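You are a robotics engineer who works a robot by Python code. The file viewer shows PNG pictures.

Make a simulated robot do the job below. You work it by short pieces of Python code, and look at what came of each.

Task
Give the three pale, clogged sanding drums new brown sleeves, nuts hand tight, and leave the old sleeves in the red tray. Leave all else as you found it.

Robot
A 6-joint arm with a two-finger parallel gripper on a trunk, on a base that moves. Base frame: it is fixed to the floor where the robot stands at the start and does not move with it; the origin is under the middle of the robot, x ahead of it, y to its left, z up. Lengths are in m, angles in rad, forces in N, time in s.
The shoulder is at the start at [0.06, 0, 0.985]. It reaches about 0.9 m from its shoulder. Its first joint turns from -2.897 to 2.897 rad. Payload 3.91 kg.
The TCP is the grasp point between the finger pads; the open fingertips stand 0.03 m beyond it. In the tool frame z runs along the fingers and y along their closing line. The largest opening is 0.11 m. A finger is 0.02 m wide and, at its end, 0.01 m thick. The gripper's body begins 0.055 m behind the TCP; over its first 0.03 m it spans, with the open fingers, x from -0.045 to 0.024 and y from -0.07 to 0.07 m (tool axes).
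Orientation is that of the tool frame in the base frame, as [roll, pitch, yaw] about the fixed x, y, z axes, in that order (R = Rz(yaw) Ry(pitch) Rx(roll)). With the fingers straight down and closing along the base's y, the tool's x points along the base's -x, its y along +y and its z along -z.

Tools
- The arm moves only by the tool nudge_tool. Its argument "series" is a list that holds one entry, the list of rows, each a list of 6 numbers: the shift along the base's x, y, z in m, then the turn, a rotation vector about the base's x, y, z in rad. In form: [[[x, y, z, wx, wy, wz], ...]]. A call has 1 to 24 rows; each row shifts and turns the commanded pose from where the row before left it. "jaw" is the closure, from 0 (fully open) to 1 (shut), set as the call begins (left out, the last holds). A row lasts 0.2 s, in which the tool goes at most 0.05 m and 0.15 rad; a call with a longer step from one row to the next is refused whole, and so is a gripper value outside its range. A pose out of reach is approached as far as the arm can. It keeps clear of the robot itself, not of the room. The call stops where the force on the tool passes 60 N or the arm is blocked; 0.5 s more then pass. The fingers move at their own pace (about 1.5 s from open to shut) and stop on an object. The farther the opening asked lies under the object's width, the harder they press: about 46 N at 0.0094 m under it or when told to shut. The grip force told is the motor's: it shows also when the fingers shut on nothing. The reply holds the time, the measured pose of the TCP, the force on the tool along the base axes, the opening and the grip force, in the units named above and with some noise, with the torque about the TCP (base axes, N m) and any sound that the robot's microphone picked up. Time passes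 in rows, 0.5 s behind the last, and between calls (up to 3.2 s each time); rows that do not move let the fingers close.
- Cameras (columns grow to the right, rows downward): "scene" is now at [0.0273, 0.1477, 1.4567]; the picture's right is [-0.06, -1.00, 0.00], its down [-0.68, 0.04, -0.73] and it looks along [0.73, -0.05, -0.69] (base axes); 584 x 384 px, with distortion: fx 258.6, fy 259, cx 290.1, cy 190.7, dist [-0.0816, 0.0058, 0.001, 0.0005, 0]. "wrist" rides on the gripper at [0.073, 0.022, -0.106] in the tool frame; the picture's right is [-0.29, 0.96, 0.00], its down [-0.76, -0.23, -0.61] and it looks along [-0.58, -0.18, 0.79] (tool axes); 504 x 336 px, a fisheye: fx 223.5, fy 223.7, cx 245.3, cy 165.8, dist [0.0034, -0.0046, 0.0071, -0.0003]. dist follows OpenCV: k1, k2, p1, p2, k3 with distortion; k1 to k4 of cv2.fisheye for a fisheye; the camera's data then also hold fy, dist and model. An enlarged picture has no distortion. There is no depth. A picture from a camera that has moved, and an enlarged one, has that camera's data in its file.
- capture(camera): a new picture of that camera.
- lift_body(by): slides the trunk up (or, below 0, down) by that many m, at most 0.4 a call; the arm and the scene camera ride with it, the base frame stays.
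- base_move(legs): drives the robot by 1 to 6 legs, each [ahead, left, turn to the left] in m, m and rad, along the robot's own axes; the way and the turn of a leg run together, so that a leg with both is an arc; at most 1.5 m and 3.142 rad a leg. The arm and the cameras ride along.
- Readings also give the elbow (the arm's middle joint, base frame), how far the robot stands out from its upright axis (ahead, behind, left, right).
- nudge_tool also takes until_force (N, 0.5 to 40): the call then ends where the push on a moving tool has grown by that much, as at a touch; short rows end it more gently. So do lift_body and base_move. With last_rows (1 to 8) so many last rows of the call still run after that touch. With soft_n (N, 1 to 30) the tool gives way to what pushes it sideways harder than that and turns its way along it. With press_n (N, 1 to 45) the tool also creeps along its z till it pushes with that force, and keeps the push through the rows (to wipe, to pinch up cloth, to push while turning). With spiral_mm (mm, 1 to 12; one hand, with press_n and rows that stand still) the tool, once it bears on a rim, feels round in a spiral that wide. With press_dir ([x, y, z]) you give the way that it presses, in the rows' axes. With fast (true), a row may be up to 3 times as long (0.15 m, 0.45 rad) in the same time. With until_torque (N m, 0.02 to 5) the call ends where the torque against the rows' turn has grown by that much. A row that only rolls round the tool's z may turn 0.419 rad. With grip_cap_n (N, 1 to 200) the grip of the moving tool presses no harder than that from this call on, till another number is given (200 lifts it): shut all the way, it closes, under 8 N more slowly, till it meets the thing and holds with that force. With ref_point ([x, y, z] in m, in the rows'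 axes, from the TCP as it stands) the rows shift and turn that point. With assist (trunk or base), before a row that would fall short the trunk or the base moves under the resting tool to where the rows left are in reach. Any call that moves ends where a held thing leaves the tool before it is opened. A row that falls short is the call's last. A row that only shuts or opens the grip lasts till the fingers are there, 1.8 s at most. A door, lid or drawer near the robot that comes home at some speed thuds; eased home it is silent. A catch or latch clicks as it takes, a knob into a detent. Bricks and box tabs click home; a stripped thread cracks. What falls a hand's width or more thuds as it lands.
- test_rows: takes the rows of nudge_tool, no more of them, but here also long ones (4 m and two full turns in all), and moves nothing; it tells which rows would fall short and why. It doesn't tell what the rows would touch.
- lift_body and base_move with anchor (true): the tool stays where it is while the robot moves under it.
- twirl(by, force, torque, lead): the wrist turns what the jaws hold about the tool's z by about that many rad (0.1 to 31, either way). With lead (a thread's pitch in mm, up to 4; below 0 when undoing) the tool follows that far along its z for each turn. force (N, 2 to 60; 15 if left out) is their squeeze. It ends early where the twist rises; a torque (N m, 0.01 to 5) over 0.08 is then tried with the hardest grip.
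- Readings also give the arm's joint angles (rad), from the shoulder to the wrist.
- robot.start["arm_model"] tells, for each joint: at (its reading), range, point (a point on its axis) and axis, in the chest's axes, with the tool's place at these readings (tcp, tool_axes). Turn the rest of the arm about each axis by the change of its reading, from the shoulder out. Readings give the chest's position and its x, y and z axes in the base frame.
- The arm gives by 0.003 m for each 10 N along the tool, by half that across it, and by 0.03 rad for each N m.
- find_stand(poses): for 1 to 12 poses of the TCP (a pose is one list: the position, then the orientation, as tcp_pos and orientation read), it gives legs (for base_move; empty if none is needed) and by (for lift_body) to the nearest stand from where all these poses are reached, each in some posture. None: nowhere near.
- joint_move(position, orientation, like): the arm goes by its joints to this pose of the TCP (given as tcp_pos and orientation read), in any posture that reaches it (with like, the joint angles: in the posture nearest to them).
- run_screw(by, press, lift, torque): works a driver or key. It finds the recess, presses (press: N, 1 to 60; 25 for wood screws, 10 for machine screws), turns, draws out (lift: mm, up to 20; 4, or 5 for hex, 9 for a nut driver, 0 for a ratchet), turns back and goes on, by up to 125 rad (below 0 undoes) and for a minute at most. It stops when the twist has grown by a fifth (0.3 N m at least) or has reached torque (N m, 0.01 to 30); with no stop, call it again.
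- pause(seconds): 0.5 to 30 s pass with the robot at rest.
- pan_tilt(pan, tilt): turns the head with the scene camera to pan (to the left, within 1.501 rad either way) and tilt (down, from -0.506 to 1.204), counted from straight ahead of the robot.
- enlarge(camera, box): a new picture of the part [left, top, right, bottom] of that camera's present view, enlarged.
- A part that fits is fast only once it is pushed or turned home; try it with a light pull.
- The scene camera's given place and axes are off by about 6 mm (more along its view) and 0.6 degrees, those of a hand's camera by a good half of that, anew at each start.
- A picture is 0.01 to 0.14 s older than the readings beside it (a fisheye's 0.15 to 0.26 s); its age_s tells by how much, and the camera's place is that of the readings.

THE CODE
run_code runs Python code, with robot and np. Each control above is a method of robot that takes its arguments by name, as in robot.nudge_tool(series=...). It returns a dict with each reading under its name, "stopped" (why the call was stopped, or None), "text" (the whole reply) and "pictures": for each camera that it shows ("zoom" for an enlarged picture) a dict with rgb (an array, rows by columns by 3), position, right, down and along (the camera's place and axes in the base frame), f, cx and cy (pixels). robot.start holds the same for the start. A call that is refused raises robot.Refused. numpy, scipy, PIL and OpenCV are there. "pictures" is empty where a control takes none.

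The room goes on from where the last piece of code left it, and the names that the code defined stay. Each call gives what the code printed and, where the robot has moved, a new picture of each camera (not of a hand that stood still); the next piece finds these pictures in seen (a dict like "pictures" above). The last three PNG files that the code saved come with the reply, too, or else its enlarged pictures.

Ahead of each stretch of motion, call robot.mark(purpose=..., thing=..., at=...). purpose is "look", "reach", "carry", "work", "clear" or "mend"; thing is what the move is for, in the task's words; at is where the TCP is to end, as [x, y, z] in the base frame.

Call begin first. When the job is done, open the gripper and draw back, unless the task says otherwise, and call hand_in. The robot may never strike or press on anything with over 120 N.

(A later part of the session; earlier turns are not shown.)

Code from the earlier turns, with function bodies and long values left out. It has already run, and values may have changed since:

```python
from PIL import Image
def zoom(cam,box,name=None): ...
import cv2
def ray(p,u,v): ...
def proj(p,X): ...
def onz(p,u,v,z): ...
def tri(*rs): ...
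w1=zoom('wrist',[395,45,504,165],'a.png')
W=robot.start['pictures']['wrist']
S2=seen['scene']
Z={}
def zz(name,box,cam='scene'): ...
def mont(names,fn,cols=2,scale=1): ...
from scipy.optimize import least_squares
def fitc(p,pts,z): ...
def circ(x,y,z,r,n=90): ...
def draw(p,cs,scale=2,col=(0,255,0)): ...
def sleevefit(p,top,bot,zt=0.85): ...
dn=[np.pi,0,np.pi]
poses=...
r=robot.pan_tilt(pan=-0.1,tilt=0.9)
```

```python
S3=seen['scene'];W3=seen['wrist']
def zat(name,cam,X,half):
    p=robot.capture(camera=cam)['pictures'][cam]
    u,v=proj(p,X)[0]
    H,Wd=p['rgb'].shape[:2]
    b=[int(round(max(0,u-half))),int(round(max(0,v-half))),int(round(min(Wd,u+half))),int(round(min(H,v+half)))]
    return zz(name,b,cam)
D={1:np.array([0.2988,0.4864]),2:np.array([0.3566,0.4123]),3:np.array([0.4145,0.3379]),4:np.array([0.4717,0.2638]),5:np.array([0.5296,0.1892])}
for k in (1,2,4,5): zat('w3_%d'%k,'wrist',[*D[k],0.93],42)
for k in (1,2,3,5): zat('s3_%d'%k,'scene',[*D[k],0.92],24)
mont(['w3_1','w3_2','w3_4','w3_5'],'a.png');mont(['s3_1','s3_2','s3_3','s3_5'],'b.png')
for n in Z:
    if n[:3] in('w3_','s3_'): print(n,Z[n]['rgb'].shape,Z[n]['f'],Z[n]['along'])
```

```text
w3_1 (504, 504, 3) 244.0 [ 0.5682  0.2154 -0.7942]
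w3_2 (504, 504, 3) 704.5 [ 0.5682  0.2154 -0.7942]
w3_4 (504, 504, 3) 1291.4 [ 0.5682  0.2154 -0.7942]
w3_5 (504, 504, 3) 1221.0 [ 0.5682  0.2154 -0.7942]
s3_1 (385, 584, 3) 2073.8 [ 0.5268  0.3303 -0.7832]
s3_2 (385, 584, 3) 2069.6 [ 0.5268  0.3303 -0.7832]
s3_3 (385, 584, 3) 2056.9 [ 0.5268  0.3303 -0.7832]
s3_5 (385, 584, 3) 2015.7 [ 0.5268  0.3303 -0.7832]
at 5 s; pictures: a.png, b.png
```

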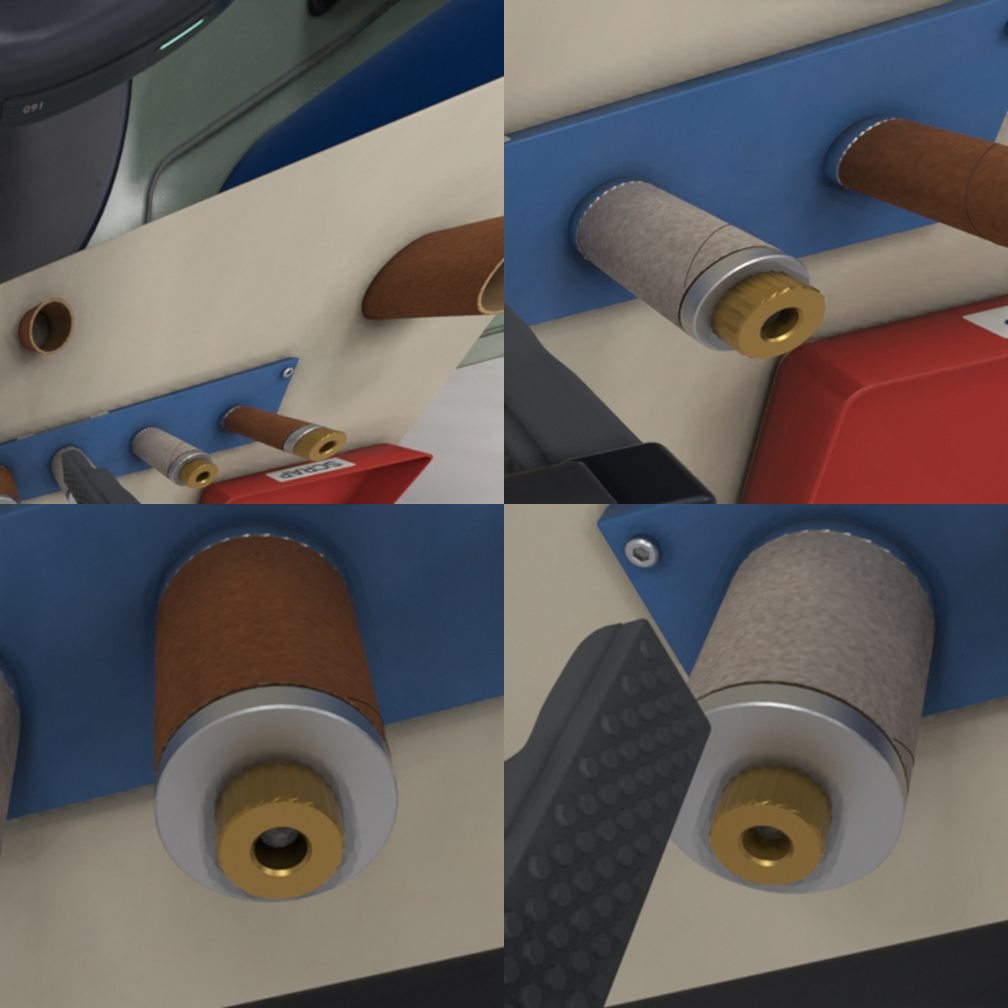

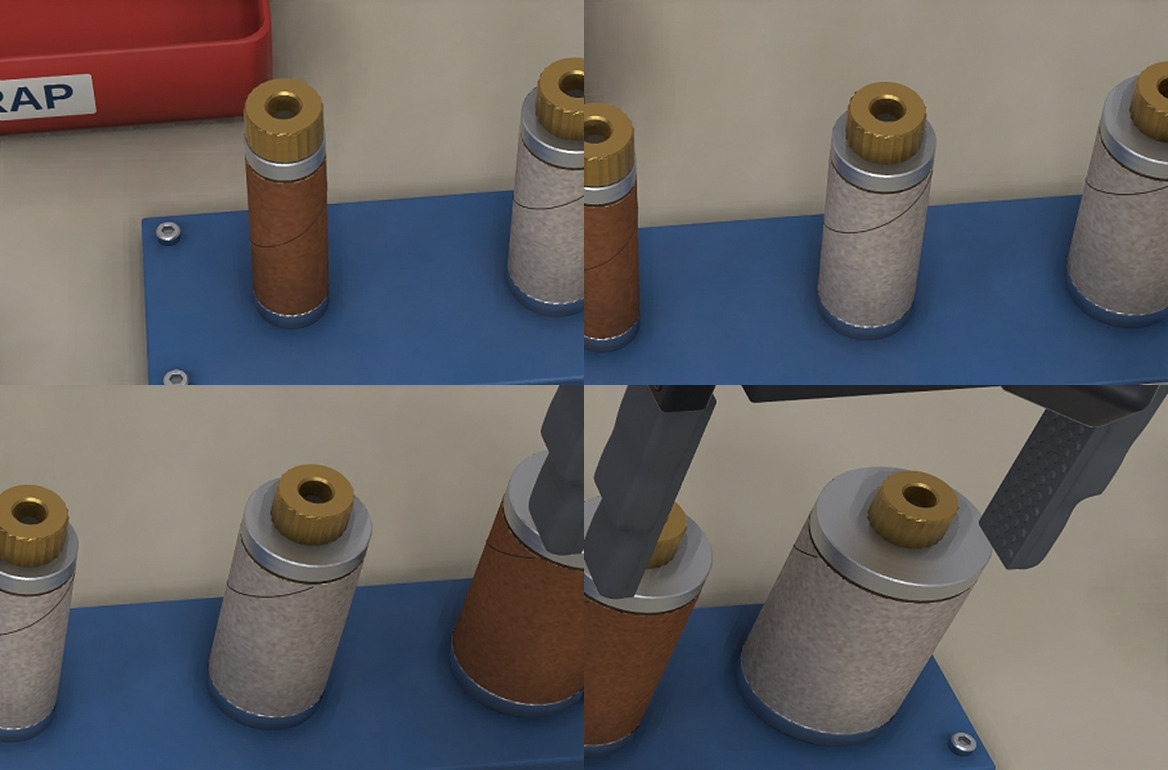

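```python
print('n1',tri(ray(Z['w3_1'],325,443),ray(Z['s3_1'],283,104)))
print('n2',tri(ray(Z['w3_2'],781-504,324),ray(Z['s3_2'],886-584,108)))
print('n5',tri(ray(Z['w3_5'],768-504,844-504),ray(Z['s3_5'],919-584,496-385)))
print('n5 ww',tri(ray(Z['w3_5'],768-504,844-504),ray(w1,375,464)))
print('screw',tri(ray(Z['w3_5'],641-504,552-504),ray(Z['s3_5'],963-584,742-385)))
print('screw ww',tri(ray(Z['w3_5'],641-504,552-504),ray(w1,231,440)))
for z in (0.955,0.96,0.965):
    a=onz(Z['w3_1'],325,443,z);b=onz(Z['w3_2'],781-504,324,z);c=onz(Z['w3_4'],281,851-504,z);d=onz(Z['w3_5'],768-504,844-504,z)
    print(z,a,b,c,d,np.linalg.norm(a-b),np.linalg.norm(b-c)/2,np.linalg.norm(c-d))
    print('   scene',onz(Z['s3_1'],283,104,z),onz(Z['s3_2'],886-584,108,z),onz(Z['s3_3'],316,489-385,z),onz(Z['s3_5'],919-584,496-385,z))
print(W3['position'],W3['right'],W3['down'],W3['along'])
```

```text
n1 (array([0.2964, 0.4856, 0.9621]), [0.0019132807901557497, 0.0019132807901555686])
n2 (array([0.3533, 0.4117, 0.9653]), [0.00031998981693823057, 0.0003199898169382486])
n5 (array([0.5063, 0.1922, 0.9816]), [0.002465388276924833, 0.002465388276924747])
n5 ww (array([0.5323, 0.1945, 0.9551]), [0.0008804531790021052, 0.000880453179001998])
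screw (array([0.5272, 0.1367, 0.8657]), [0.0026724038026209474, 0.002672403802621007])
screw ww (array([0.5318, 0.1377, 0.8558]), [0.0011437014476437194, 0.0011437014476436058])
0.955 [0.2944 0.493  0.955 ] [0.3547 0.4236 0.955 ] [0.474  0.2713 0.955 ] [0.5336 0.1945 0.955 ] 0.09192672207314424 0.0967191705006283 0.09725878962432916
   scene [0.3039 0.4912 0.955 ] [0.3622 0.4154 0.955 ] [0.4214 0.3394 0.955 ] [0.538  0.1879 0.955 ]
0.96 [0.2953 0.4858 0.96  ] [0.3541 0.418  0.96  ] [0.4706 0.2695 0.96  ] [0.5287 0.1945 0.96  ] 0.08970197081290357 0.09437843549335269 0.09490499510292717
   scene [0.3    0.4884 0.96  ] [0.3577 0.4135 0.96  ] [0.4164 0.3382 0.96  ] [0.5318 0.1883 0.96  ]
0.965 [0.2962 0.4785 0.965 ] [0.3535 0.4125 0.965 ] [0.4671 0.2676 0.965 ] [0.5238 0.1945 0.965 ] 0.08747721955266295 0.09203770048607704 0.09255120058152526
   scene [0.2962 0.4857 0.965 ] [0.3533 0.4116 0.965 ] [0.4113 0.3371 0.965 ] [0.5255 0.1887 0.965 ]
[0.3314 0.1941 1.1616] [-0.3564  0.9343 -0.0016] [0.7417 0.2841 0.6077] [ 0.5682  0.2154 -0.7942]
at 5 s; pictures: none, as the robot has not moved
```

```python
from scipy.spatial.transform import Rotation as Rot
def Rof(o): return Rot.from_euler('xyz',o).as_matrix()
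st=dict(r)
T=np.array(r['tcp_pos']);R=Rof(r['orientation'])
print('cam in tool',R.T@(W3['position']-T),R.T@W3['right'],R.T@W3['down'],R.T@W3['along'])
R0=Rof(robot.start['orientation']);T0=np.array(robot.start['tcp_pos'])
print('cam in tool',R0.T@(W['position']-T0),R0.T@W['right'],R0.T@W['down'],R0.T@W['along'])
for sy,n in((1,'fR'),(-1,'fL')):
    p=zat(n,'wrist',T+R@[0,sy*0.055,0.015],40)
    im=p['rgb'].copy()
    for sx in(1,-1):
        for zt in (0.03,0.0):
            q=proj(p,T+R@[sx*0.01,sy*0.055,zt])[0];print(n,sx,zt,q)
            cv2.circle(im,(int(q[0]),int(q[1])),2,(0,255,0),-1)
    Z[n+'o']=dict(rgb=np.clip(im.astype(float)*1.6,0,255).astype(np.uint8))
mont(['fLo','fRo'],'a.png',2,1.6)
```

```text
cam in tool [ 0.072   0.0221 -0.1059] [-0.2909  0.9567  0.0019] [-0.7596 -0.2296 -0.6086] [-0.5818 -0.1784  0.7935]
cam in tool [ 0.0719  0.0213 -0.1088] [-0.2885  0.9575 -0.001 ] [-0.76   -0.2297 -0.6079] [-0.5823 -0.1746  0.794 ]
fR 1 0.03 [180.2749 147.2298]
fR 1 0.0 [263.3536 252.5986]
fR -1 0.03 [192.3689 287.3765]
fR -1 0.0 [270.0543 409.5109]
fL 1 0.03 [263.3027 124.5296]
fL 1 0.0 [186.5496 265.9799]
fL -1 0.03 [334.614  243.3264]
fL -1 0.0 [275.6674 392.9013]
at 5 s; pictures: a.png
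```

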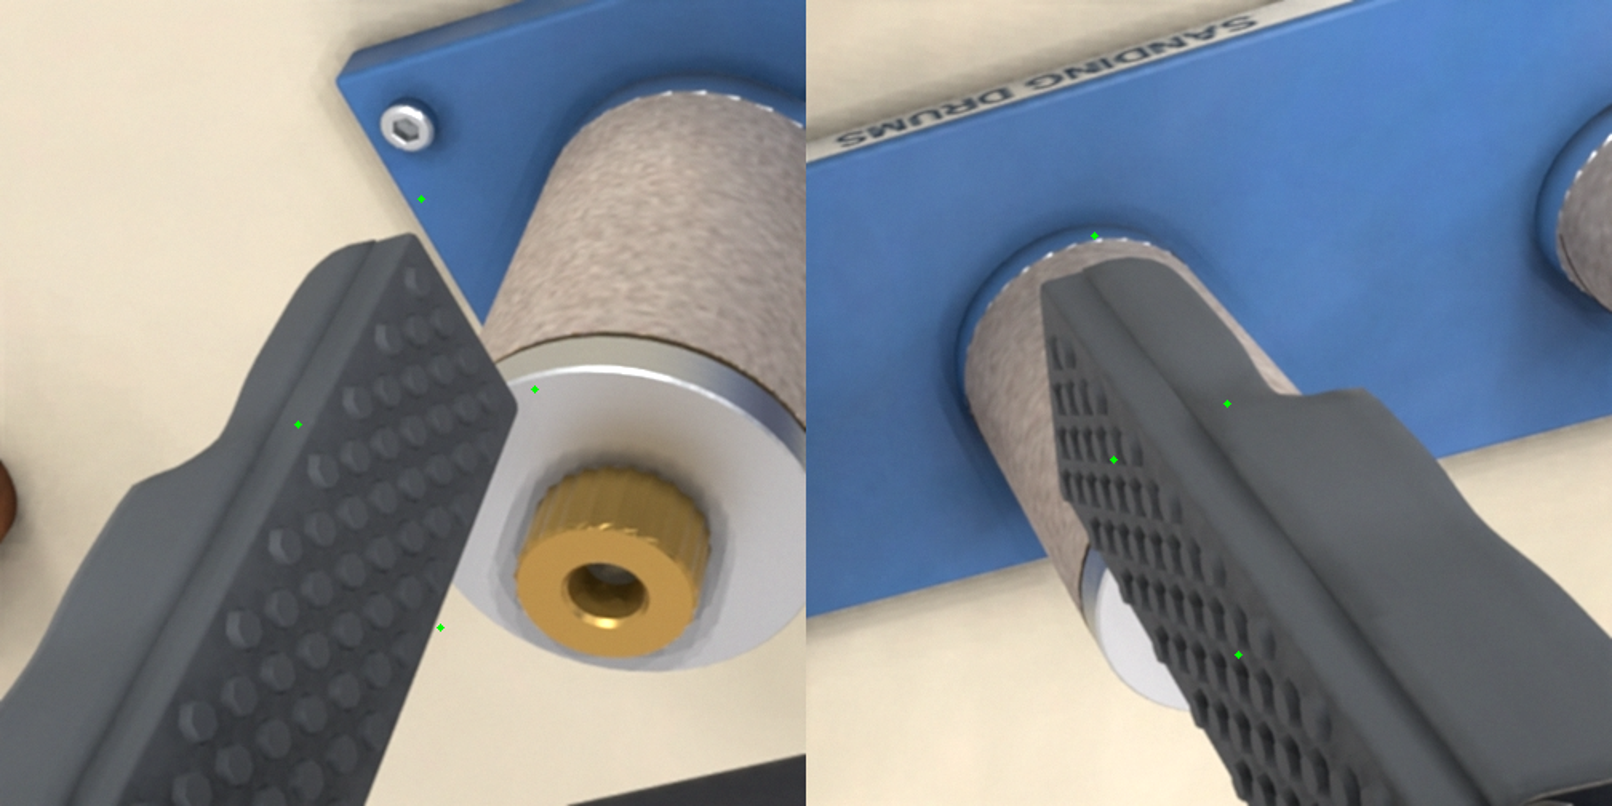

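```python
for i in range(3):
    c=robot.capture(camera='wrist');print({k:v for k,v in c.items() if k not in('pictures','text')},c['pictures']['wrist']['position'],c['pictures']['wrist']['along'])
HD=0.657
ea=np.array([np.cos(HD),np.sin(HD),0]);el=np.array([-np.sin(HD),np.cos(HD),0]);ez=np.array([0,0,1.])
def tb(a,l,z): return a*ea+l*el+z*ez
RD=Rof([np.pi,0,np.pi+HD])
T=np.array(st['tcp_pos'])
for n,X in dict(sA=[0.6596,0.0487,0.93],sA2=[0.6596,0.0487,1.05],sB=[0.3107,0.2378,0.92],sC=[0.156,0.537,0.92],t1=tb(0.70,0.25,0.93),t1h=tb(0.70,0.25,1.02),t2=tb(0.70,0.32,0.93),t3=tb(0.70,0.38,0.93),t3h=tb(0.70,0.38,1.0),t4=tb(0.77,0.25,0.93),pk=tb(0.42,-0.2,0.88),pk2=tb(0.42,0.12,0.88)).items():
    d=np.array(X)-T
    print(n,robot.test_rows(series=[[[d[0],d[1],0,0,0,0],[0,0,d[2],0,0,0]]])['text'])
```

```text
{'stopped': None, 'taken': ''} [0.3314 0.1941 1.1616] [ 0.5682  0.2154 -0.7942]
{'stopped': None, 'taken': ''} [0.3314 0.1941 1.1616] [ 0.5682  0.2154 -0.7942]
{'stopped': None, 'taken': ''} [0.3314 0.1941 1.1616] [ 0.5682  0.2154 -0.7942]
sA every row is in reach
sA2 every row is in reach
sB every row is in reach
sC every row is in reach
t1 every row is in reach
t1h every row is in reach
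t2 every row is in reach
t3 would fall short: row 1 (row 1: joint 3 at its end (1 is at the shoulder); short by 0.013 m and 0.0 rad; another posture of the arm reaches the last pose; with assist the robot looks for a place from which the rows are in reach)
t3h would fall short: row 1 (row 1: joint 3 at its end (1 is at the shoulder); short by 0.013 m and 0.0 rad; another posture of the arm reaches the last pose; with assist the robot looks for a place from which the rows are in reach)
t4 would fall short: row 1, 2 (row 1: joint 3 at its end (1 is at the shoulder); short by 0.034 m and 0.0 rad; another posture of the arm reaches the last pose; with assist the robot looks for a place from which the rows are in reach)
pk every row is in reach
pk2 every row is in reach
at 5 s; pictures: scene, wrist
```

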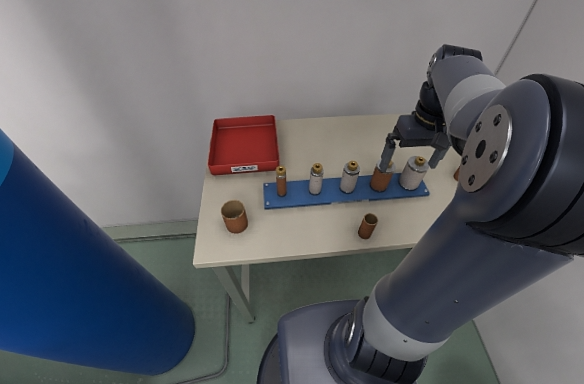

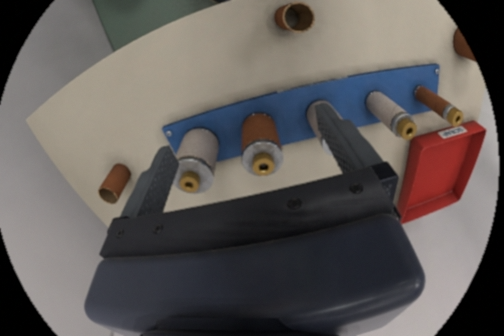

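```python
from scipy.interpolate import PchipInterpolator
cmdP=np.array(st['tcp_pos'],float);cmdR=Rof(st['orientation'])
LOG=[]
def jw(w): return float(np.clip(1-w/0.11,0,1))
def show(r):
    global st
    st=r
    R=Rof(r['orientation']);e=Rot.from_matrix(R@RD.T).as_rotvec()
    print('t',r['t'],'tcp',np.array(r['tcp_pos']),'cmd',cmdP,'rot',e,'F',r['wrist_force'],'M',r['moment'],'open',r['opening'],'gf',r['grasp_force'],'stop',r['stopped'])
    known=('t:','tcp_pos','orientation','wrist_force','moment','opening','grasp_force','joint angles','elbow','trunk travel','robot x','stands out','chest ','head pan')
    for l in r['text'].split('\n'):
        if not l.startswith(known): print('   >',l)
    LOG.append((cmdP.copy(),cmdR.copy(),{k:v for k,v in r.items() if k!='pictures'}))
def path(wps,R=None,step=0.04,rad=0.03,rot_span=(0,1),nmin=2):
    P=[cmdP.copy()]+[np.array(w,float) for w in wps]
    pts=[P[0]]
    for i in range(1,len(P)-1):   # rounded corners
        a,b,c=P[i-1],P[i],P[i+1];la=np.linalg.norm(b-a);lc=np.linalg.norm(c-b)
        if la<1e-6 or lc<1e-6: continue
        r_=min(rad,la/2,lc/2);p0=b+(a-b)/la*r_;p2=b+(c-b)/lc*r_
        for t in np.linspace(0,1,9): pts.append((1-t)**2*p0+2*t*(1-t)*b+t*t*p2)
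    pts.append(P[-1]);pts=np.array(pts)
    s=np.r_[0,np.cumsum(np.linalg.norm(np.diff(pts,axis=0),axis=1))];L=s[-1]
    rv=np.zeros(3) if R is None else Rot.from_matrix(R@cmdR.T).as_rotvec()
    ang=np.linalg.norm(rv)
    for n in range(nmin,200):
        w=np.minimum(1,np.minimum(np.arange(1,n+1)/2.5,np.arange(n,0,-1)/3.0));u=np.r_[0,np.cumsum(w)/w.sum()]
        ur=np.clip((u-rot_span[0])/(rot_span[1]-rot_span[0]),0,1)
        if np.diff(u).max()*L<=step and np.diff(ur).max()*ang<=0.145: break
    Q=np.stack([np.interp(u*L,s,pts[:,k]) for k in range(3)],-1) if L>0 else np.tile(pts[0],(n+1,1))
    return [[*map(float,Q[i+1]-Q[i]),*map(float,rv*(ur[i+1]-ur[i]))] for i in range(n)]
def run(rows,**kw):
    global cmdP,cmdR
    while rows:
        ch,rows=rows[:24],rows[24:]
        r=robot.nudge_tool(series=[ch],**kw)
        if r['stopped'] or 'press_n' in kw or 'soft_n' in kw:
            cmdP=np.array(r['tcp_pos'],float);cmdR=Rof(r['orientation']);show(r);return r
        for w in ch:
            cmdP=cmdP+w[:3];cmdR=Rot.from_rotvec(w[3:]).as_matrix()@cmdR
    show(r);return r
def go(wps,R=None,step=0.04,rad=0.03,rot_span=(0,1),nmin=2,tail=0,**kw):
    return run(path(wps,R,step,rad,rot_span,nmin)+[[0]*6]*tail,**kw)
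X=np.array([0.5295,0.192,1.015])
robot.mark(purpose='reach',thing='nut of the largest pale drum',at=list(X))
r=go([[0.52,0.194,1.05],X],R=RD,step=0.03,jaw=jw(0.045))
T=np.array(st['tcp_pos']);R=Rof(st['orientation'])
p=zat('a5','wrist',T+R@[0,0,0.04],48)
print('cam in tool',R.T@(p['position']-T),R.T@p['right'],R.T@p['down'],R.T@p['along'])
Z['a5o']=dict(rgb=np.clip(p['rgb']*1.5,0,255).astype(np.uint8));mont(['a5o'],'a.png',1,2)
```

```text
t 7.3 tcp [0.5293 0.1907 1.0132] cmd [0.5295 0.192  1.015 ] rot [-0.0014  0.0027  0.0006] F [0.2, -0.4, 0.3] M [-0.02, -0.03, -0.01] open 0.0455 gf 0.1 stop None
   > joints allow a turn about the tool's z of: [3.491, -2.443]
cam in tool [ 0.0716  0.0239 -0.1071] [-0.2898  0.9571  0.0011] [-0.7597 -0.2294 -0.6086] [-0.5822 -0.1772  0.7935]
at 7 s; pictures: scene, wrist, a.png
```

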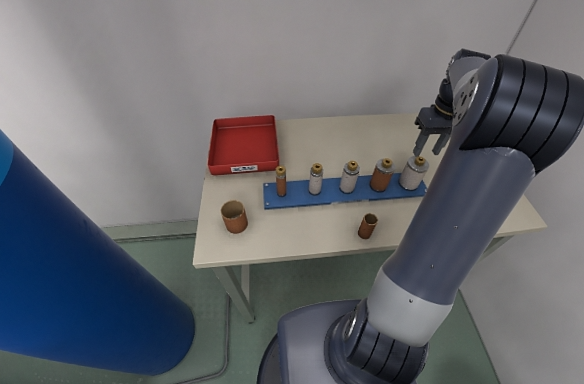

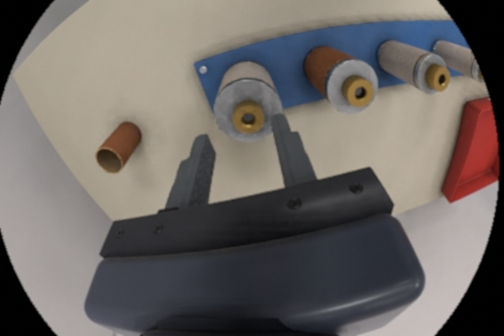

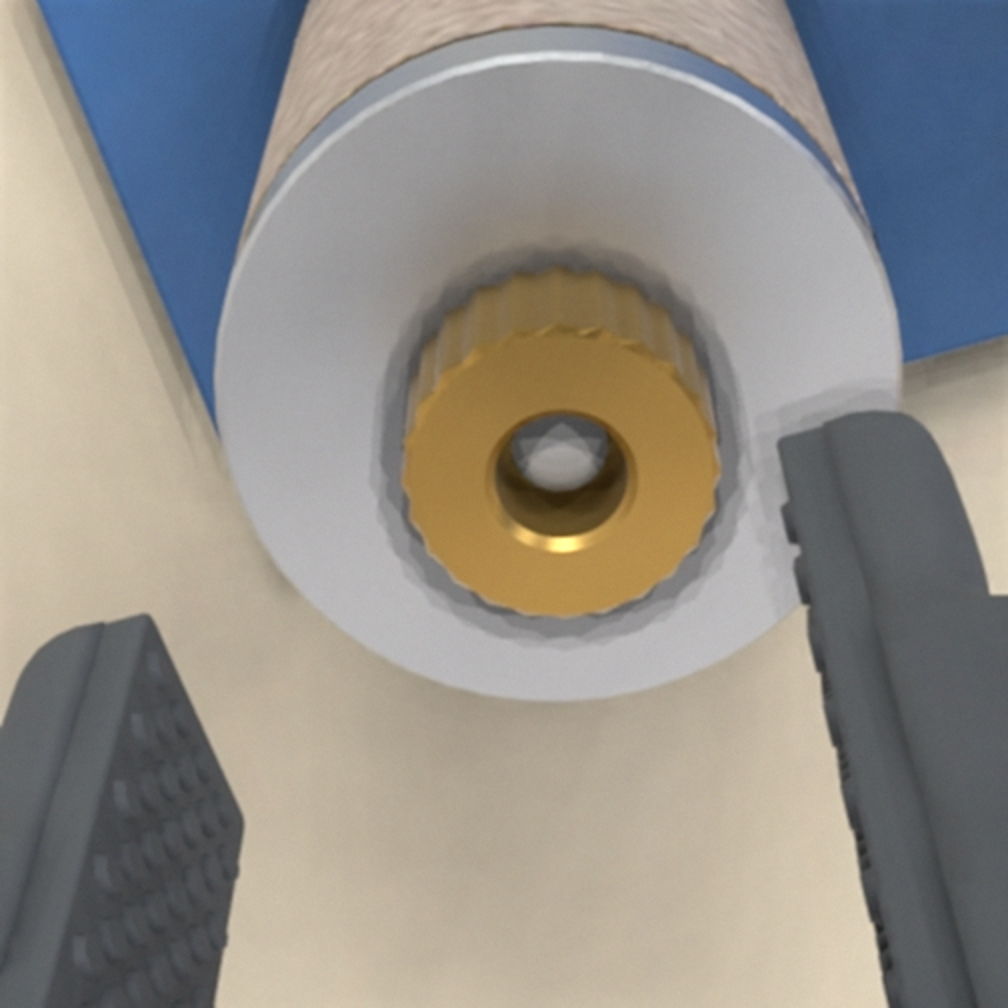

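```python
zat('b4','wrist',[*D[4],0.955],36);zat('b3','wrist',[*D[3],0.955],24);zat('bs','wrist',[0.529,0.137,0.862],36);zat('bA','wrist',[0.6596,0.0487,0.9],36)
mont(['b4','b3','bs','bA'],'a.png')
zat('sb5','scene',[*D[5],0.97],22);mont(['sb5'],'b.png',1,2)
```

```text
at 7 s; pictures: a.png, b.png
```

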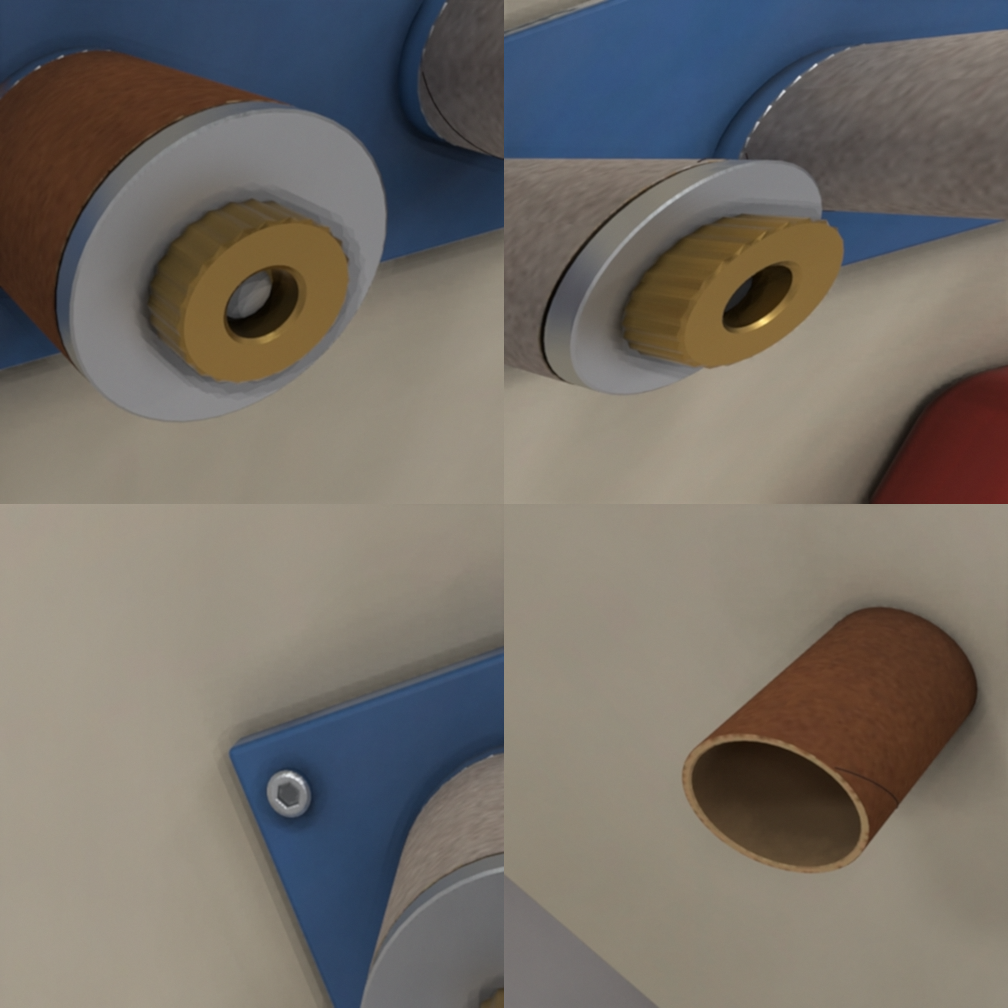

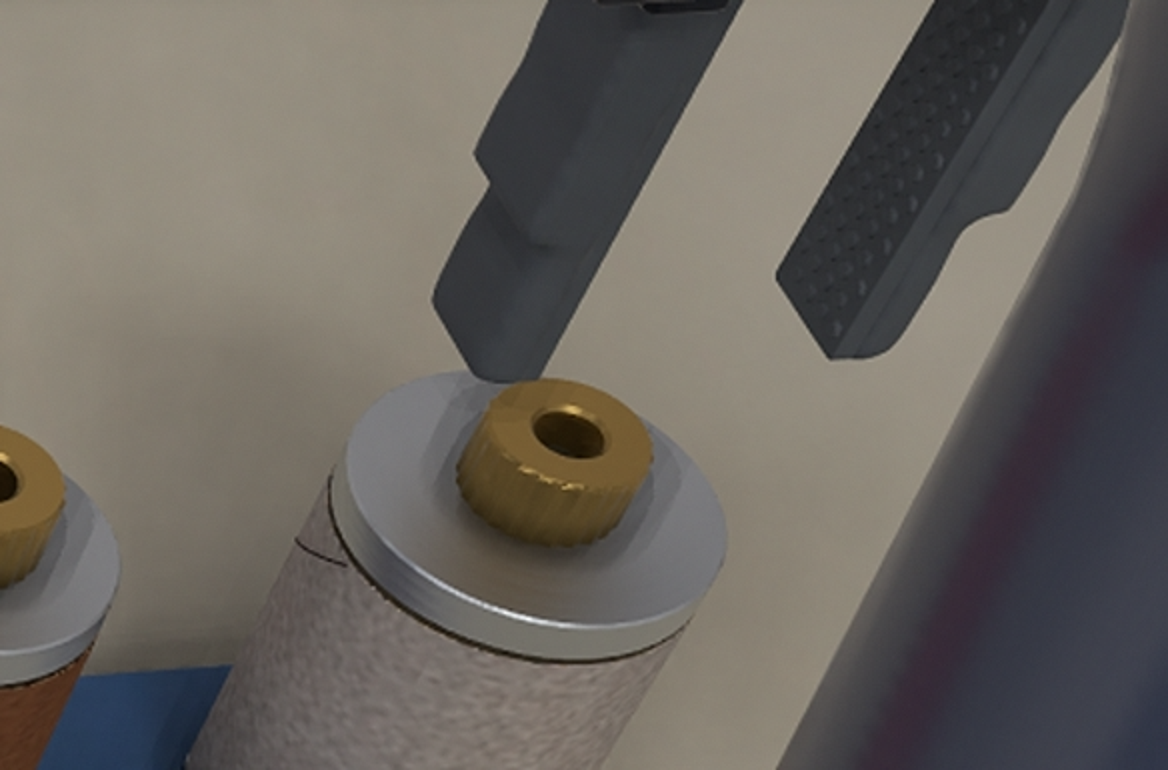

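```python
def camR(p): 
    M=np.stack([p['right'],p['down'],p['along']],1);U,_,Vt=np.linalg.svd(M);return U@Vt
def cray(p,u,v):
    o,d=ray(p,u,v);return camR(p).T@d
MP0=np.array([0.0725,0.022,-0.1065])
MR0=camR(dict(right=[-0.2897,0.9571,0.0007],down=[-0.7597,-0.2296,-0.6084],along=[-0.5821,-0.1767,0.7937]))
def h(u,v,s): return ((u+0.5)/s-0.5,(v+0.5)/s-0.5)
TA=(np.array([0.4021,0.2204,1.0556]),Rof([3.141,-0.001,-2.482]))
TB=(np.array([0.5292,0.1914,1.0139]),Rof(st['orientation']))
views={'A':TA,'B':TB};opn={'A':0.1101,'B':0.0455}
obs=[('A','w','fL',h(414,233,1.6),('f',1,-1)),('A','w','fL',h(519,405,1.6),('f',-1,-1)),('A','w','fR',h(1040-806.4,285,1.6),('f',1,1)),('A','w','fR',h(1062-806.4,497,1.6),('f',-1,1)),
('B','w','a5',h(149,613,2),('f',1,-1)),('B','w','a5',h(245,822,2),('f',-1,-1)),('B','w','a5',h(777,439,2),('f',1,1)),
('A','s','s3_5',(979-584,523-385),('f',-1,-1)),('A','s','s3_5',(1005-584,569-385),('f',1,-1)),('B','s','sb5',h(775,276,2),('f',-1,-1)),('B','s','sb5',h(831,360,2),('f',1,-1)),
('A','w','w3_5',(264,340),('n',5)),('A','w','w3_4',(281,347),('n',4)),('A','w','w3_2',(277,324),('n',2)),('A','w','w3_1',(325,443),('n',1)),('A','w','w3_5',(137,48),('p',0)),
('B','w','a5',h(562,478,2),('n',5)),('B','w','b4',(265.5,303),('n',4)),('B','w','b3',(762-504,296),('n',3)),('B','w','bs',(289,794-504),('p',0)),
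('A','s','s3_1',(283,104),('n',1)),('A','s','s3_2',(302,108),('n',2)),('A','s','s3_3',(316,104),('n',3)),('B','s','sb5',h(570,431,2),('n',5)),('A','s','s3_5',(963-584,742-385),('p',0))]
SP0=np.array(S3['position']);SR0=camR(S3)
def unpack(a):
    return dict(mp=MP0+a[0:3],mr=Rot.from_rotvec(a[3:6]).as_matrix()@MR0,sp=SP0+a[6:9],sr=Rot.from_rotvec(a[9:12]).as_matrix()@SR0,fw=0.01+a[12],fg=a[13],
      n3=np.array([0.4145,0.338,0.96])+a[14:17],dn=np.array([0.0578,-0.0745,0])+np.r_[a[17:19],0],p0=np.array([0.529,0.137,0.862])+a[19:22],
      T={k:(views[k][0]+a[22+6*i:25+6*i],Rot.from_rotvec(a[25+6*i:28+6*i]).as_matrix()@views[k][1]) for i,k in enumerate(views)})
def res(a,verbose=False):
    q=unpack(a);out=[]
    for vw,c,n,uv,o in obs:
        Tp,Tr=q['T'][vw]
        if o[0]=='f': X=Tp+Tr@[o[1]*q['fw'],o[2]*(opn[vw]/2+q['fg']),0.03]
        elif o[0]=='n': X=q['n3']+(o[1]-3)*q['dn']
        else: X=q['p0']
        cp,cr=(Tp+Tr@q['mp'],Tr@q['mr']) if c=='w' else (q['sp'],q['sr'])
        d=cr.T@(X-cp);L=np.linalg.norm(d);e=d/L-cray(Z[n],*uv)
        out+=list(e/(0.0015 if c=='w' else 0.0006))
        if verbose: print(vw,c,o,np.round(np.linalg.norm(e)*L*1000,2))
    out+=list(a[0:3]/0.0025)+list(a[3:6]/0.005)+list(a[6:9]/0.005)+list(a[9:12]/0.009)+[a[12]/0.001,a[13]/0.001]
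    for i in range(len(views)): out+=list(a[22+6*i:25+6*i]/0.0007)+list(a[25+6*i:28+6*i]/0.002)
    return np.array(out)
sol=least_squares(res,np.zeros(22+6*len(views)),x_scale=0.001);res(sol.x,True);q=unpack(sol.x)
sd=np.sqrt(np.diag(np.linalg.inv(sol.jac.T@sol.jac)))
print(sol.x*1000,sd*1000,sol.cost)
for k in range(1,6): print(k,q['n3']+(k-3)*q['dn'])
print(q['p0'],q['T']['B'][0], 'nut5 in tool B',q['T']['B'][1].T@(q['n3']+2*q['dn']-q['T']['B'][0]))
```

```text
A w ('f', 1, -1) 0.17
A w ('f', -1, -1) 0.25
A w ('f', 1, 1) 0.16
A w ('f', -1, 1) 0.55
B w ('f', 1, -1) 0.11
B w ('f', -1, -1) 0.17
B w ('f', 1, 1) 0.24
A s ('f', -1, -1) 0.41
A s ('f', 1, -1) 0.51
B s ('f', -1, -1) 0.28
B s ('f', 1, -1) 0.09
A w ('n', 5) 0.23
A w ('n', 4) 0.54
A w ('n', 2) 1.28
A w ('n', 1) 2.1
A w ('p', 0) 0.38
B w ('n', 5) 0.25
B w ('n', 4) 0.12
B w ('n', 3) 0.35
B w ('p', 0) 0.11
A s ('n', 1) 0.13
A s ('n', 2) 0.25
A s ('n', 3) 0.2
B s ('n', 5) 0.01
A s ('p', 0) 0.16
[ 3.7661  2.6851 -3.5876 -5.0473  0.869  -5.4353 -6.4942  1.2724  3.1652
 -0.2628  1.8329  9.9543 -0.3267  0.3802 -8.1907  6.0568  3.5549  0.8538
  0.1878 -5.3963  3.6477  3.539   0.5457 -0.2994 -0.0358  1.4673  0.713
 -1.915  -0.4185  0.2745 -0.0262 -0.2051  0.1945  1.3287] [0.6561 0.4799 0.7806 2.4445 3.8607 2.1421 3.0153 2.5695 2.9376 3.3018
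 3.7273 3.0539 0.1107 0.2266 0.7605 1.0115 1.1296 0.3545 0.4187 1.1697
 0.7848 1.7492 0.5911 0.5316 0.5537 1.7476 1.8464 1.6919 0.612  0.5432
 0.5679 1.7997 1.9082 1.7101] 27.118973095131892
1 [0.289  0.4927 0.9636]
2 [0.3477 0.4184 0.9636]
3 [0.4063 0.3441 0.9636]
4 [0.465  0.2697 0.9636]
5 [0.5236 0.1954 0.9636]
[0.5236 0.1406 0.8655] [0.5288 0.1917 1.0139] nut5 in tool B [0.0016 0.0061 0.0503]
at 7 s; pictures: none, as the robot has not moved
```

```python
MP,MR=q['mp'],q['mr']
def recam(p,Tp,Tr):
    o=dict(p);C=Tr@MR;o['position']=Tp+Tr@MP;o['right'],o['down'],o['along']=C.T;return o
dSP=q['sp']-SP0;dSR=q['sr']@SR0.T
def rescene(p):
    o=dict(p);C=dSR@camR(p);o['position']=p['position']+dSP;o['right'],o['down'],o['along']=C.T;return o
pB=recam(Z['a5'],*q['T']['B'])
N={k:q['n3']+(k-3)*q['dn'] for k in range(1,6)}
def fitzr(p,pts,c,r=None,s=1):
    def f(a):
        rr=a[1] if r is None else r
        return [np.hypot(*(onz(p,*h(u,v,s),a[0])[:2]-c[:2]))-rr for u,v in pts]
    o=least_squares(f,[c[2]-0.01,0.02],x_scale=0.001);return o.x,np.abs(o.fun).max()
print('nut top',fitzr(pB,[(402,470),(722,468),(565,618),(560,328),(457,578),(672,574)],N[5],s=2))
print('nut bot',fitzr(pB,[(557,268),(470,293),(648,292)],N[5],r=0.0125,s=2))
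print('washer top',fitzr(pB,[(215,390),(903,370),(560,702),(560,55),(330,622),(770,638),(350,122),(780,132)],N[5],s=2))
print('washer bot',fitzr(pB,[(560,26),(340,104),(770,95)],N[5],r=0.0287,s=2))
sB_=rescene(Z['sb5'])
print('scene washer top',fitzr(sB_,[(346,460),(727,540),(590,627),(450,580),(420,374)],N[5],s=2))
print('scene washer bot',fitzr(sB_,[(600,660),(450,627),(670,640)],N[5],r=0.0287,s=2))
print('scene nut bot',fitzr(sB_,[(556,547),(490,522),(610,530)],N[5],r=0.0125,s=2))
print('scene sleeve bottom',fitzr(rescene(Z['s3_5']),[(851-584,732-385),(790-584,718-385),(880-584,724-385)],N[5]-[0,0,0.08],r=0.0287))
print('sA',sleevefit(recam(Z['bA'],*q['T']['B']),[(682-504,772-504),(740-504,733-504),(868-504,830-504),(815-504,873-504),(730-504,846-504),(820-504,762-504)],[(880-504,606-504),(940-504,626-504),(977-504,685-504),(845-504,616-504)],0.853))
```

```text
nut top (array([0.9631, 0.0126]), np.float64(0.0003727227715813342))
nut bot (array([0.9502, 0.02  ]), np.float64(0.00026052845104662485))
washer top (array([0.95  , 0.0289]), np.float64(0.0003299434546660575))
washer bot (array([0.9406, 0.02  ]), np.float64(0.0002235613387665085))
scene washer top (array([0.9505, 0.0288]), np.float64(0.0010022993787645283))
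scene washer bot (array([0.9423, 0.02  ]), np.float64(0.0010896784917617808))
scene nut bot (array([0.9508, 0.02  ]), np.float64(0.0003387753338536595))
scene sleeve bottom (array([0.8708, 0.02  ]), np.float64(0.00042976606963086514))
sA (array([0.6511, 0.056 , 0.021 , 0.0701]), np.float64(0.0003374235988921753))
at 7 s; pictures: none, as the robot has not moved
```

```python
OFF=cmdP-q['T']['B'][0]   # commanded minus calibrated
print(OFF)
X=np.array([N[5][0],N[5][1],0.983])+OFF
robot.mark(purpose='reach',thing='nut of the largest pale drum',at=list(X))
r=go([X+[0,0,0.015],X],step=0.012,rad=0.008,jaw=jw(0.036))
def tool(): return cmdP-OFF,cmdR.copy()
def wz(name,Xt=(0,0,0.03),half=48,gain=1.4):
    T=np.array(st['tcp_pos']);R=Rof(st['orientation'])
    p=zat(name,'wrist',T+R@np.array(Xt),half)
    Z[name]=recam(p,*tool());Z[name]['raw']=p;Z[name]['tool']=tool();return Z[name]
def sv(p,fn,cs=(),gain=1.4,scale=2):
    o=dict(p);o['rgb']=np.clip(p['rgb']*gain,0,255).astype(np.uint8)
    Image.fromarray(draw(o,cs,scale)).save(fn)
p=wz('c5');sv(p,'a.png',[(*N[5][:2],0.9635,0.0126),(*N[5][:2],0.9503,0.0289)])
```

```text
[0.0007 0.0003 0.0011]
t 8.5 tcp [0.5228 0.1968 0.9834] cmd [0.5243 0.1958 0.9841] rot [-0.002   0.0035  0.0006] F [0.7, 0.2, 0.3] M [0.0, 0.01, -0.02] open 0.0364 gf 0.0 stop None
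   > joints allow a turn about the tool's z of: [3.491, -2.443]
at 9 s; pictures: scene, wrist, a.png
```

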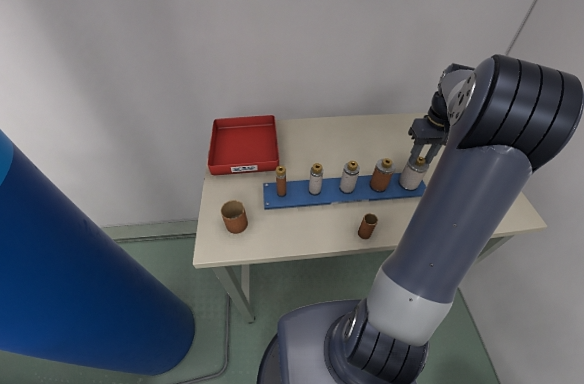

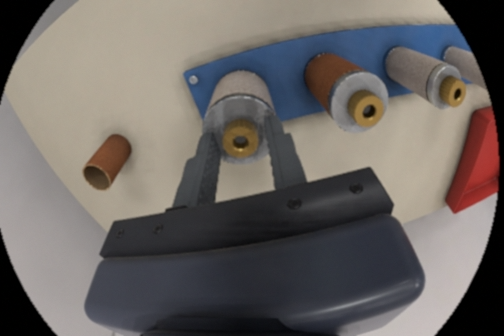

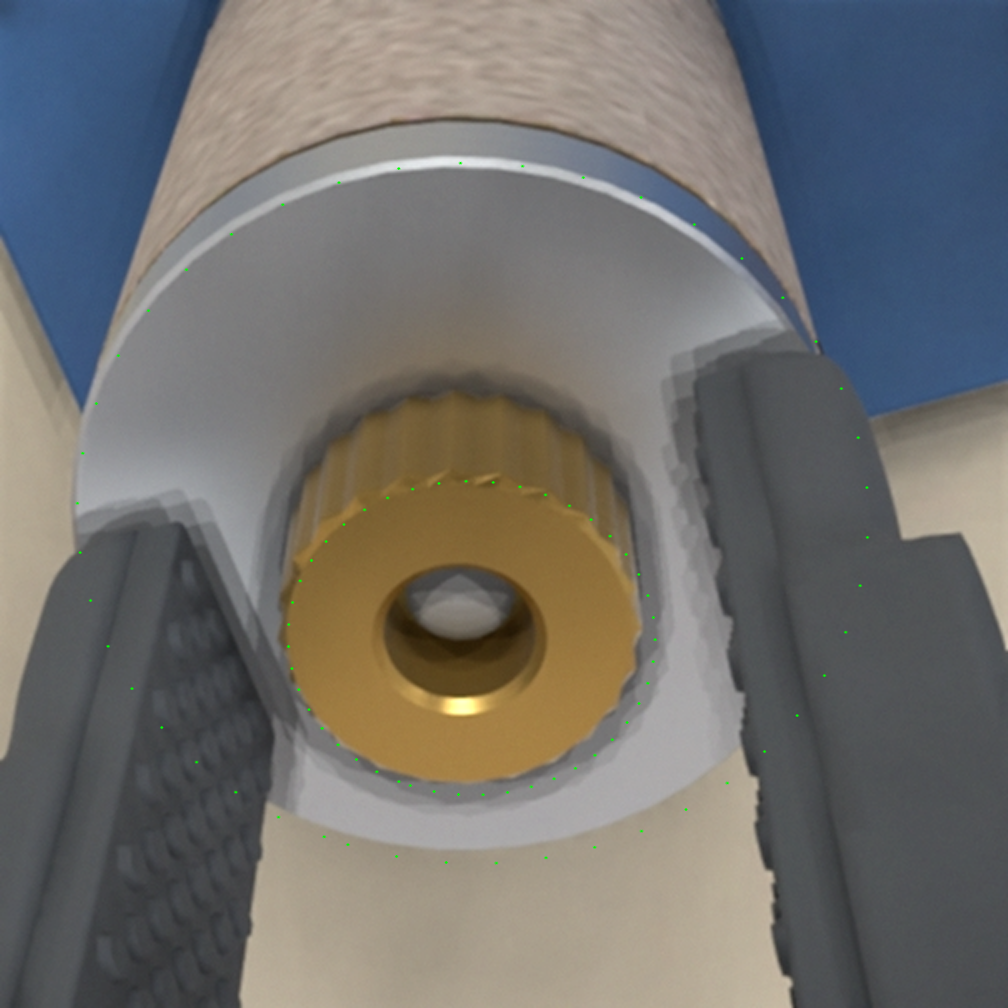

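```python
from scipy.ndimage import map_coordinates,gaussian_filter
def edges(p,c,arcs=((0,360),),w=8,n=120,chan=None,pol=0,sig=1.0):
    # angles: 0 = toward the robot (-ea), 90 = left (+el)
    img=p['rgb'].astype(float)
    if chan is not None: img=(img@np.array(chan,float))[...,None]
    img=gaussian_filter(img,(sig,sig,0))
    out=[]
    for a0,a1 in arcs:
        for a in np.radians(np.arange(a0,a1,360/n)):
            d=-ea*np.cos(a)+el*np.sin(a);t=ea*np.sin(a)+el*np.cos(a);X=np.array(c[:3])+c[3]*d
            u,u1,u2=proj(p,[X,X+1e-4*t,X+1e-4*d]);tt=(u1-u)/np.linalg.norm(u1-u);nn=np.array([tt[1],-tt[0]]);nn*=np.sign(nn@(u2-u))
            s=np.arange(-w,w+.01,0.25);Q=u+s[:,None]*nn
            if Q.min()<1 or Q[:,0].max()>img.shape[1]-2 or Q[:,1].max()>img.shape[0]-2: continue
            pr=np.stack([map_coordinates(img[...,k],[Q[:,1],Q[:,0]],order=1) for k in range(img.shape[2])],-1)
            g=np.gradient(gaussian_filter(pr,(2,0)),axis=0);g=np.linalg.norm(g,axis=1) if pol==0 else pol*g.sum(1)
            i=g.argmax()
            if 0<i<len(s)-1: out.append(Q[i])
    return np.array(out)
def bp(p,E,z):
    d=np.c_[(E[:,0]-p['cx'])/p['f'],(E[:,1]-p['cy'])/p['f'],np.ones(len(E))]@np.stack([p['right'],p['down'],p['along']])
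    return (p['position']+d*((z-p['position'][2])/d[:,2])[:,None])[:,:2]
def cfit(p,c,free='xyr',ws=(8,4,2.5),**kw):
    c=np.array(c,float);idx=['xyzr'.index(k) for k in free]
    for w in ws:
        E=edges(p,c,w=w,**kw)
        def f(a):
            cc=c.copy();cc[idx]=a
            return (np.hypot(*(bp(p,E,cc[2])-cc[:2]).T)-cc[3])*1000
        o=least_squares(f,c[idx],loss='cauchy',f_scale=0.12,x_scale=0.001);c[idx]=o.x
    return c,round(float(np.median(np.abs(o.fun))),3),len(E)
GOLD=(1,0,-1)
pB=recam(Z['a5'],*q['T']['B']);pC=Z['c5'];pA=recam(Z['w3_5'],*q['T']['A'])
for nm,pp in(('A',pA),('B',pB),('C',pC)):
    print(nm,'nut',cfit(pp,[*N[5][:2],0.9635,0.0125],arcs=((80,280),),chan=GOLD,pol=-1)[0:2],'far arc only')
    print(nm,'washer',cfit(pp,[*N[5][:2],0.9503,0.0288],arcs=((-70,60),(140,200)) if nm=='C' else ((0,360),) if nm=='B' else((-30,200),)))
print(cfit(pB,[*N[5][:2],0.9635,0.0056],ws=(5,3,2)),cfit(pC,[*N[5][:2],0.9635,0.0056],ws=(7,3,2)))
```

```text
A nut (array([0.5235, 0.1949, 0.9635, 0.0125]), 0.08) far arc only
A washer (array([0.5229, 0.1949, 0.9503, 0.029 ]), 0.062, 77)
B nut (array([0.5235, 0.1951, 0.9635, 0.0124]), 0.046) far arc only
B washer (array([0.5233, 0.195 , 0.9503, 0.0288]), 0.051, 120)
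C nut (array([0.5232, 0.1945, 0.9635, 0.0121]), 0.051) far arc only
C washer (array([0.5234, 0.1944, 0.9503, 0.028 ]), 0.02, 64)
(array([0.5232, 0.195 , 0.9635, 0.0055]), 0.063, 120) (array([0.5228, 0.1945, 0.9635, 0.0054]), 0.064, 120)
at 9 s; pictures: none, as the robot has not moved
```

```python
print(Z['c5']['raw']['position'],Z['c5']['raw']['age_s'])
p=wz('c5b');print(p['raw']['position'],p['raw']['age_s'],p['f'],Z['c5']['f'])
print('nut',cfit(p,[*N[5][:2],0.9635,0.0125],arcs=((80,280),),chan=GOLD,pol=-1))
cw=cfit(p,[*N[5][:2],0.9503,0.0288],arcs=((-70,60),(140,200)));print('washer',cw)
print(cfit(p,[*N[5][:2],0.9635,0.0056],ws=(7,3,2)))
sv(p,'a.png',[cw[0]])
s_=rescene(zat('sc5','scene',[*D[5],0.96],22));sv(s_,'b.png',[(*N[5][:2],0.9635,0.0126),(*N[5][:2],0.9503,0.0289)])
Tp,Tr=tool()
for sx in (1,-1): print(proj(s_,Tp+Tr@[sx*0.0097,-0.0186,0.03])*2+0.5,proj(p,Tp+Tr@[sx*0.0097,-0.0186,0.03])*2+0.5,proj(p,Tp+Tr@[sx*0.0097,0.0186,0.03])*2+0.5)
```

```text
[0.4531 0.1704 1.0905] 0.193
[0.4531 0.1704 1.0905] 0.193 1102.5 1102.5
nut (array([0.5232, 0.1945, 0.9635, 0.0121]), 0.049, 67)
washer (array([0.5234, 0.1944, 0.9503, 0.028 ]), 0.017, 64)
(array([0.5228, 0.1945, 0.9635, 0.0054]), 0.062, 120)
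[[700.9655 462.8406]] [[183.7361 520.4302]] [[690.4015 382.2012]]
[[649.9366 376.0307]] [[277.5051 736.292 ]] [[752.5784 616.0561]]
at 9 s; pictures: a.png, b.png
```

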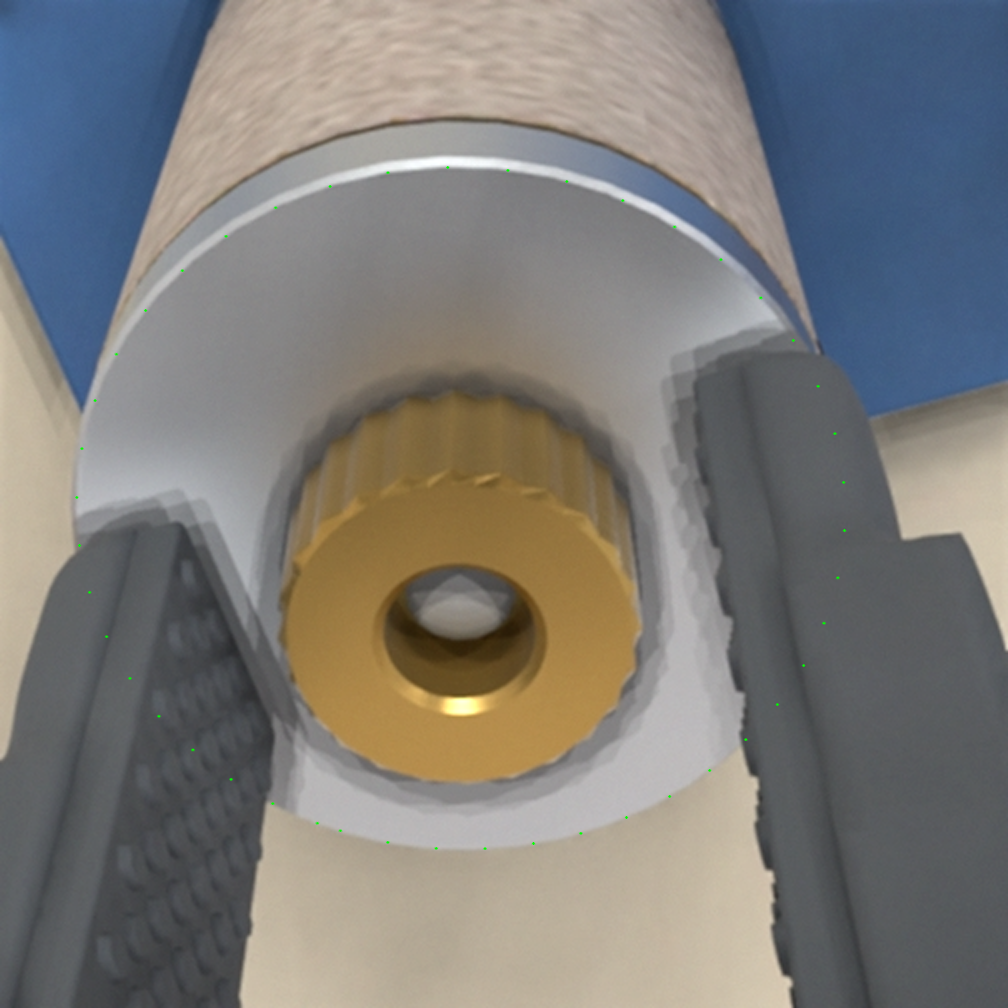

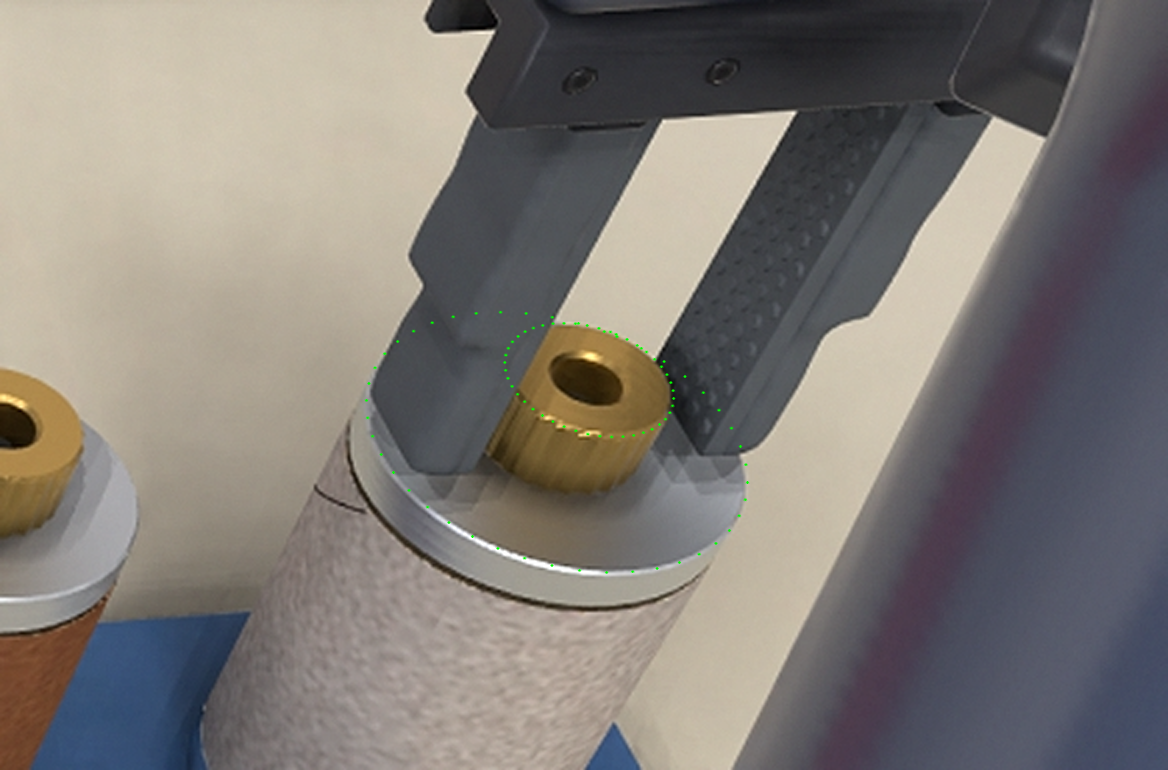

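```python
def intool(p,c): 
    Tp,Tr=p['tool'];return Tr.T@(np.array(c[:3])-Tp)
pB['tool']=q['T']['B']
def nutfit(p,c0,z=None):
    # bore chamfer's outer edge + far outline
    c,_,_=cfit(p,[*c0[:3],0.0124],free='xyr',arcs=((85,275),),chan=GOLD,pol=-1,ws=(10,5,3))
    return c
for nm,pp in(('B',pB),('C',Z['c5b'])):
    c=cfit(pp,[*N[5][:2],0.9635,0.0124],free='xyz',arcs=((80,280),),chan=GOLD,pol=-1);print(nm,'nut',c,intool(pp,c[0]))
    c=cfit(pp,[*N[5][:2],0.9503,0.0288],free='xyz',arcs=((140,200),(-100,-75)) if nm=='C' else ((80,280),));print(nm,'washer',c,intool(pp,c[0]))
    c=cfit(pp,[*N[5][:2],0.942,0.0288],free='xyr',arcs=((-55,45),),pol=-1,ws=(6,3,2));print(nm,'washer seam',c,intool(pp,c[0]))
print([ (l[2]['tcp_pos'],l[2]['joint angles'],l[2]['chest position']) for l in LOG], Z['a5']['position'],Z['c5b']['raw']['position'])
```

```text
B nut (array([0.5234, 0.1951, 0.9637, 0.0124]), 0.045, 67) [0.002  0.0059 0.0502]
B washer (array([0.5233, 0.195 , 0.9502, 0.0288]), 0.077, 67) [0.0021 0.0059 0.0637]
B washer seam (array([0.5233, 0.1949, 0.942 , 0.0284]), 0.035, 34) [0.0021 0.0058 0.0719]
C nut (array([0.525 , 0.195 , 0.9605, 0.0124]), 0.048, 67) [-0.0008 -0.0011  0.0225]
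C washer (array([0.5268, 0.1956, 0.9445, 0.0288]), 0.05, 29) [-0.0026 -0.0018  0.0385]
C washer seam (array([0.5241, 0.1948, 0.942 , 0.0289]), 0.037, 34) [-0.     -0.0008  0.041 ]
[([0.5293, 0.1907, 1.0132], [0.543, 0.538, 0.0, 1.225, 0.0, 1.381, -0.543], [0.0003, 0.1003, 0.9852]), ([0.5228, 0.1968, 0.9834], [0.534, 0.552, 0.0, 1.299, 0.0, 1.295, -0.532], [0.0003, 0.1003, 0.9852])] [0.4583 0.166  1.1205] [0.4531 0.1704 1.0905]
at 9 s; pictures: none, as the robot has not moved
```

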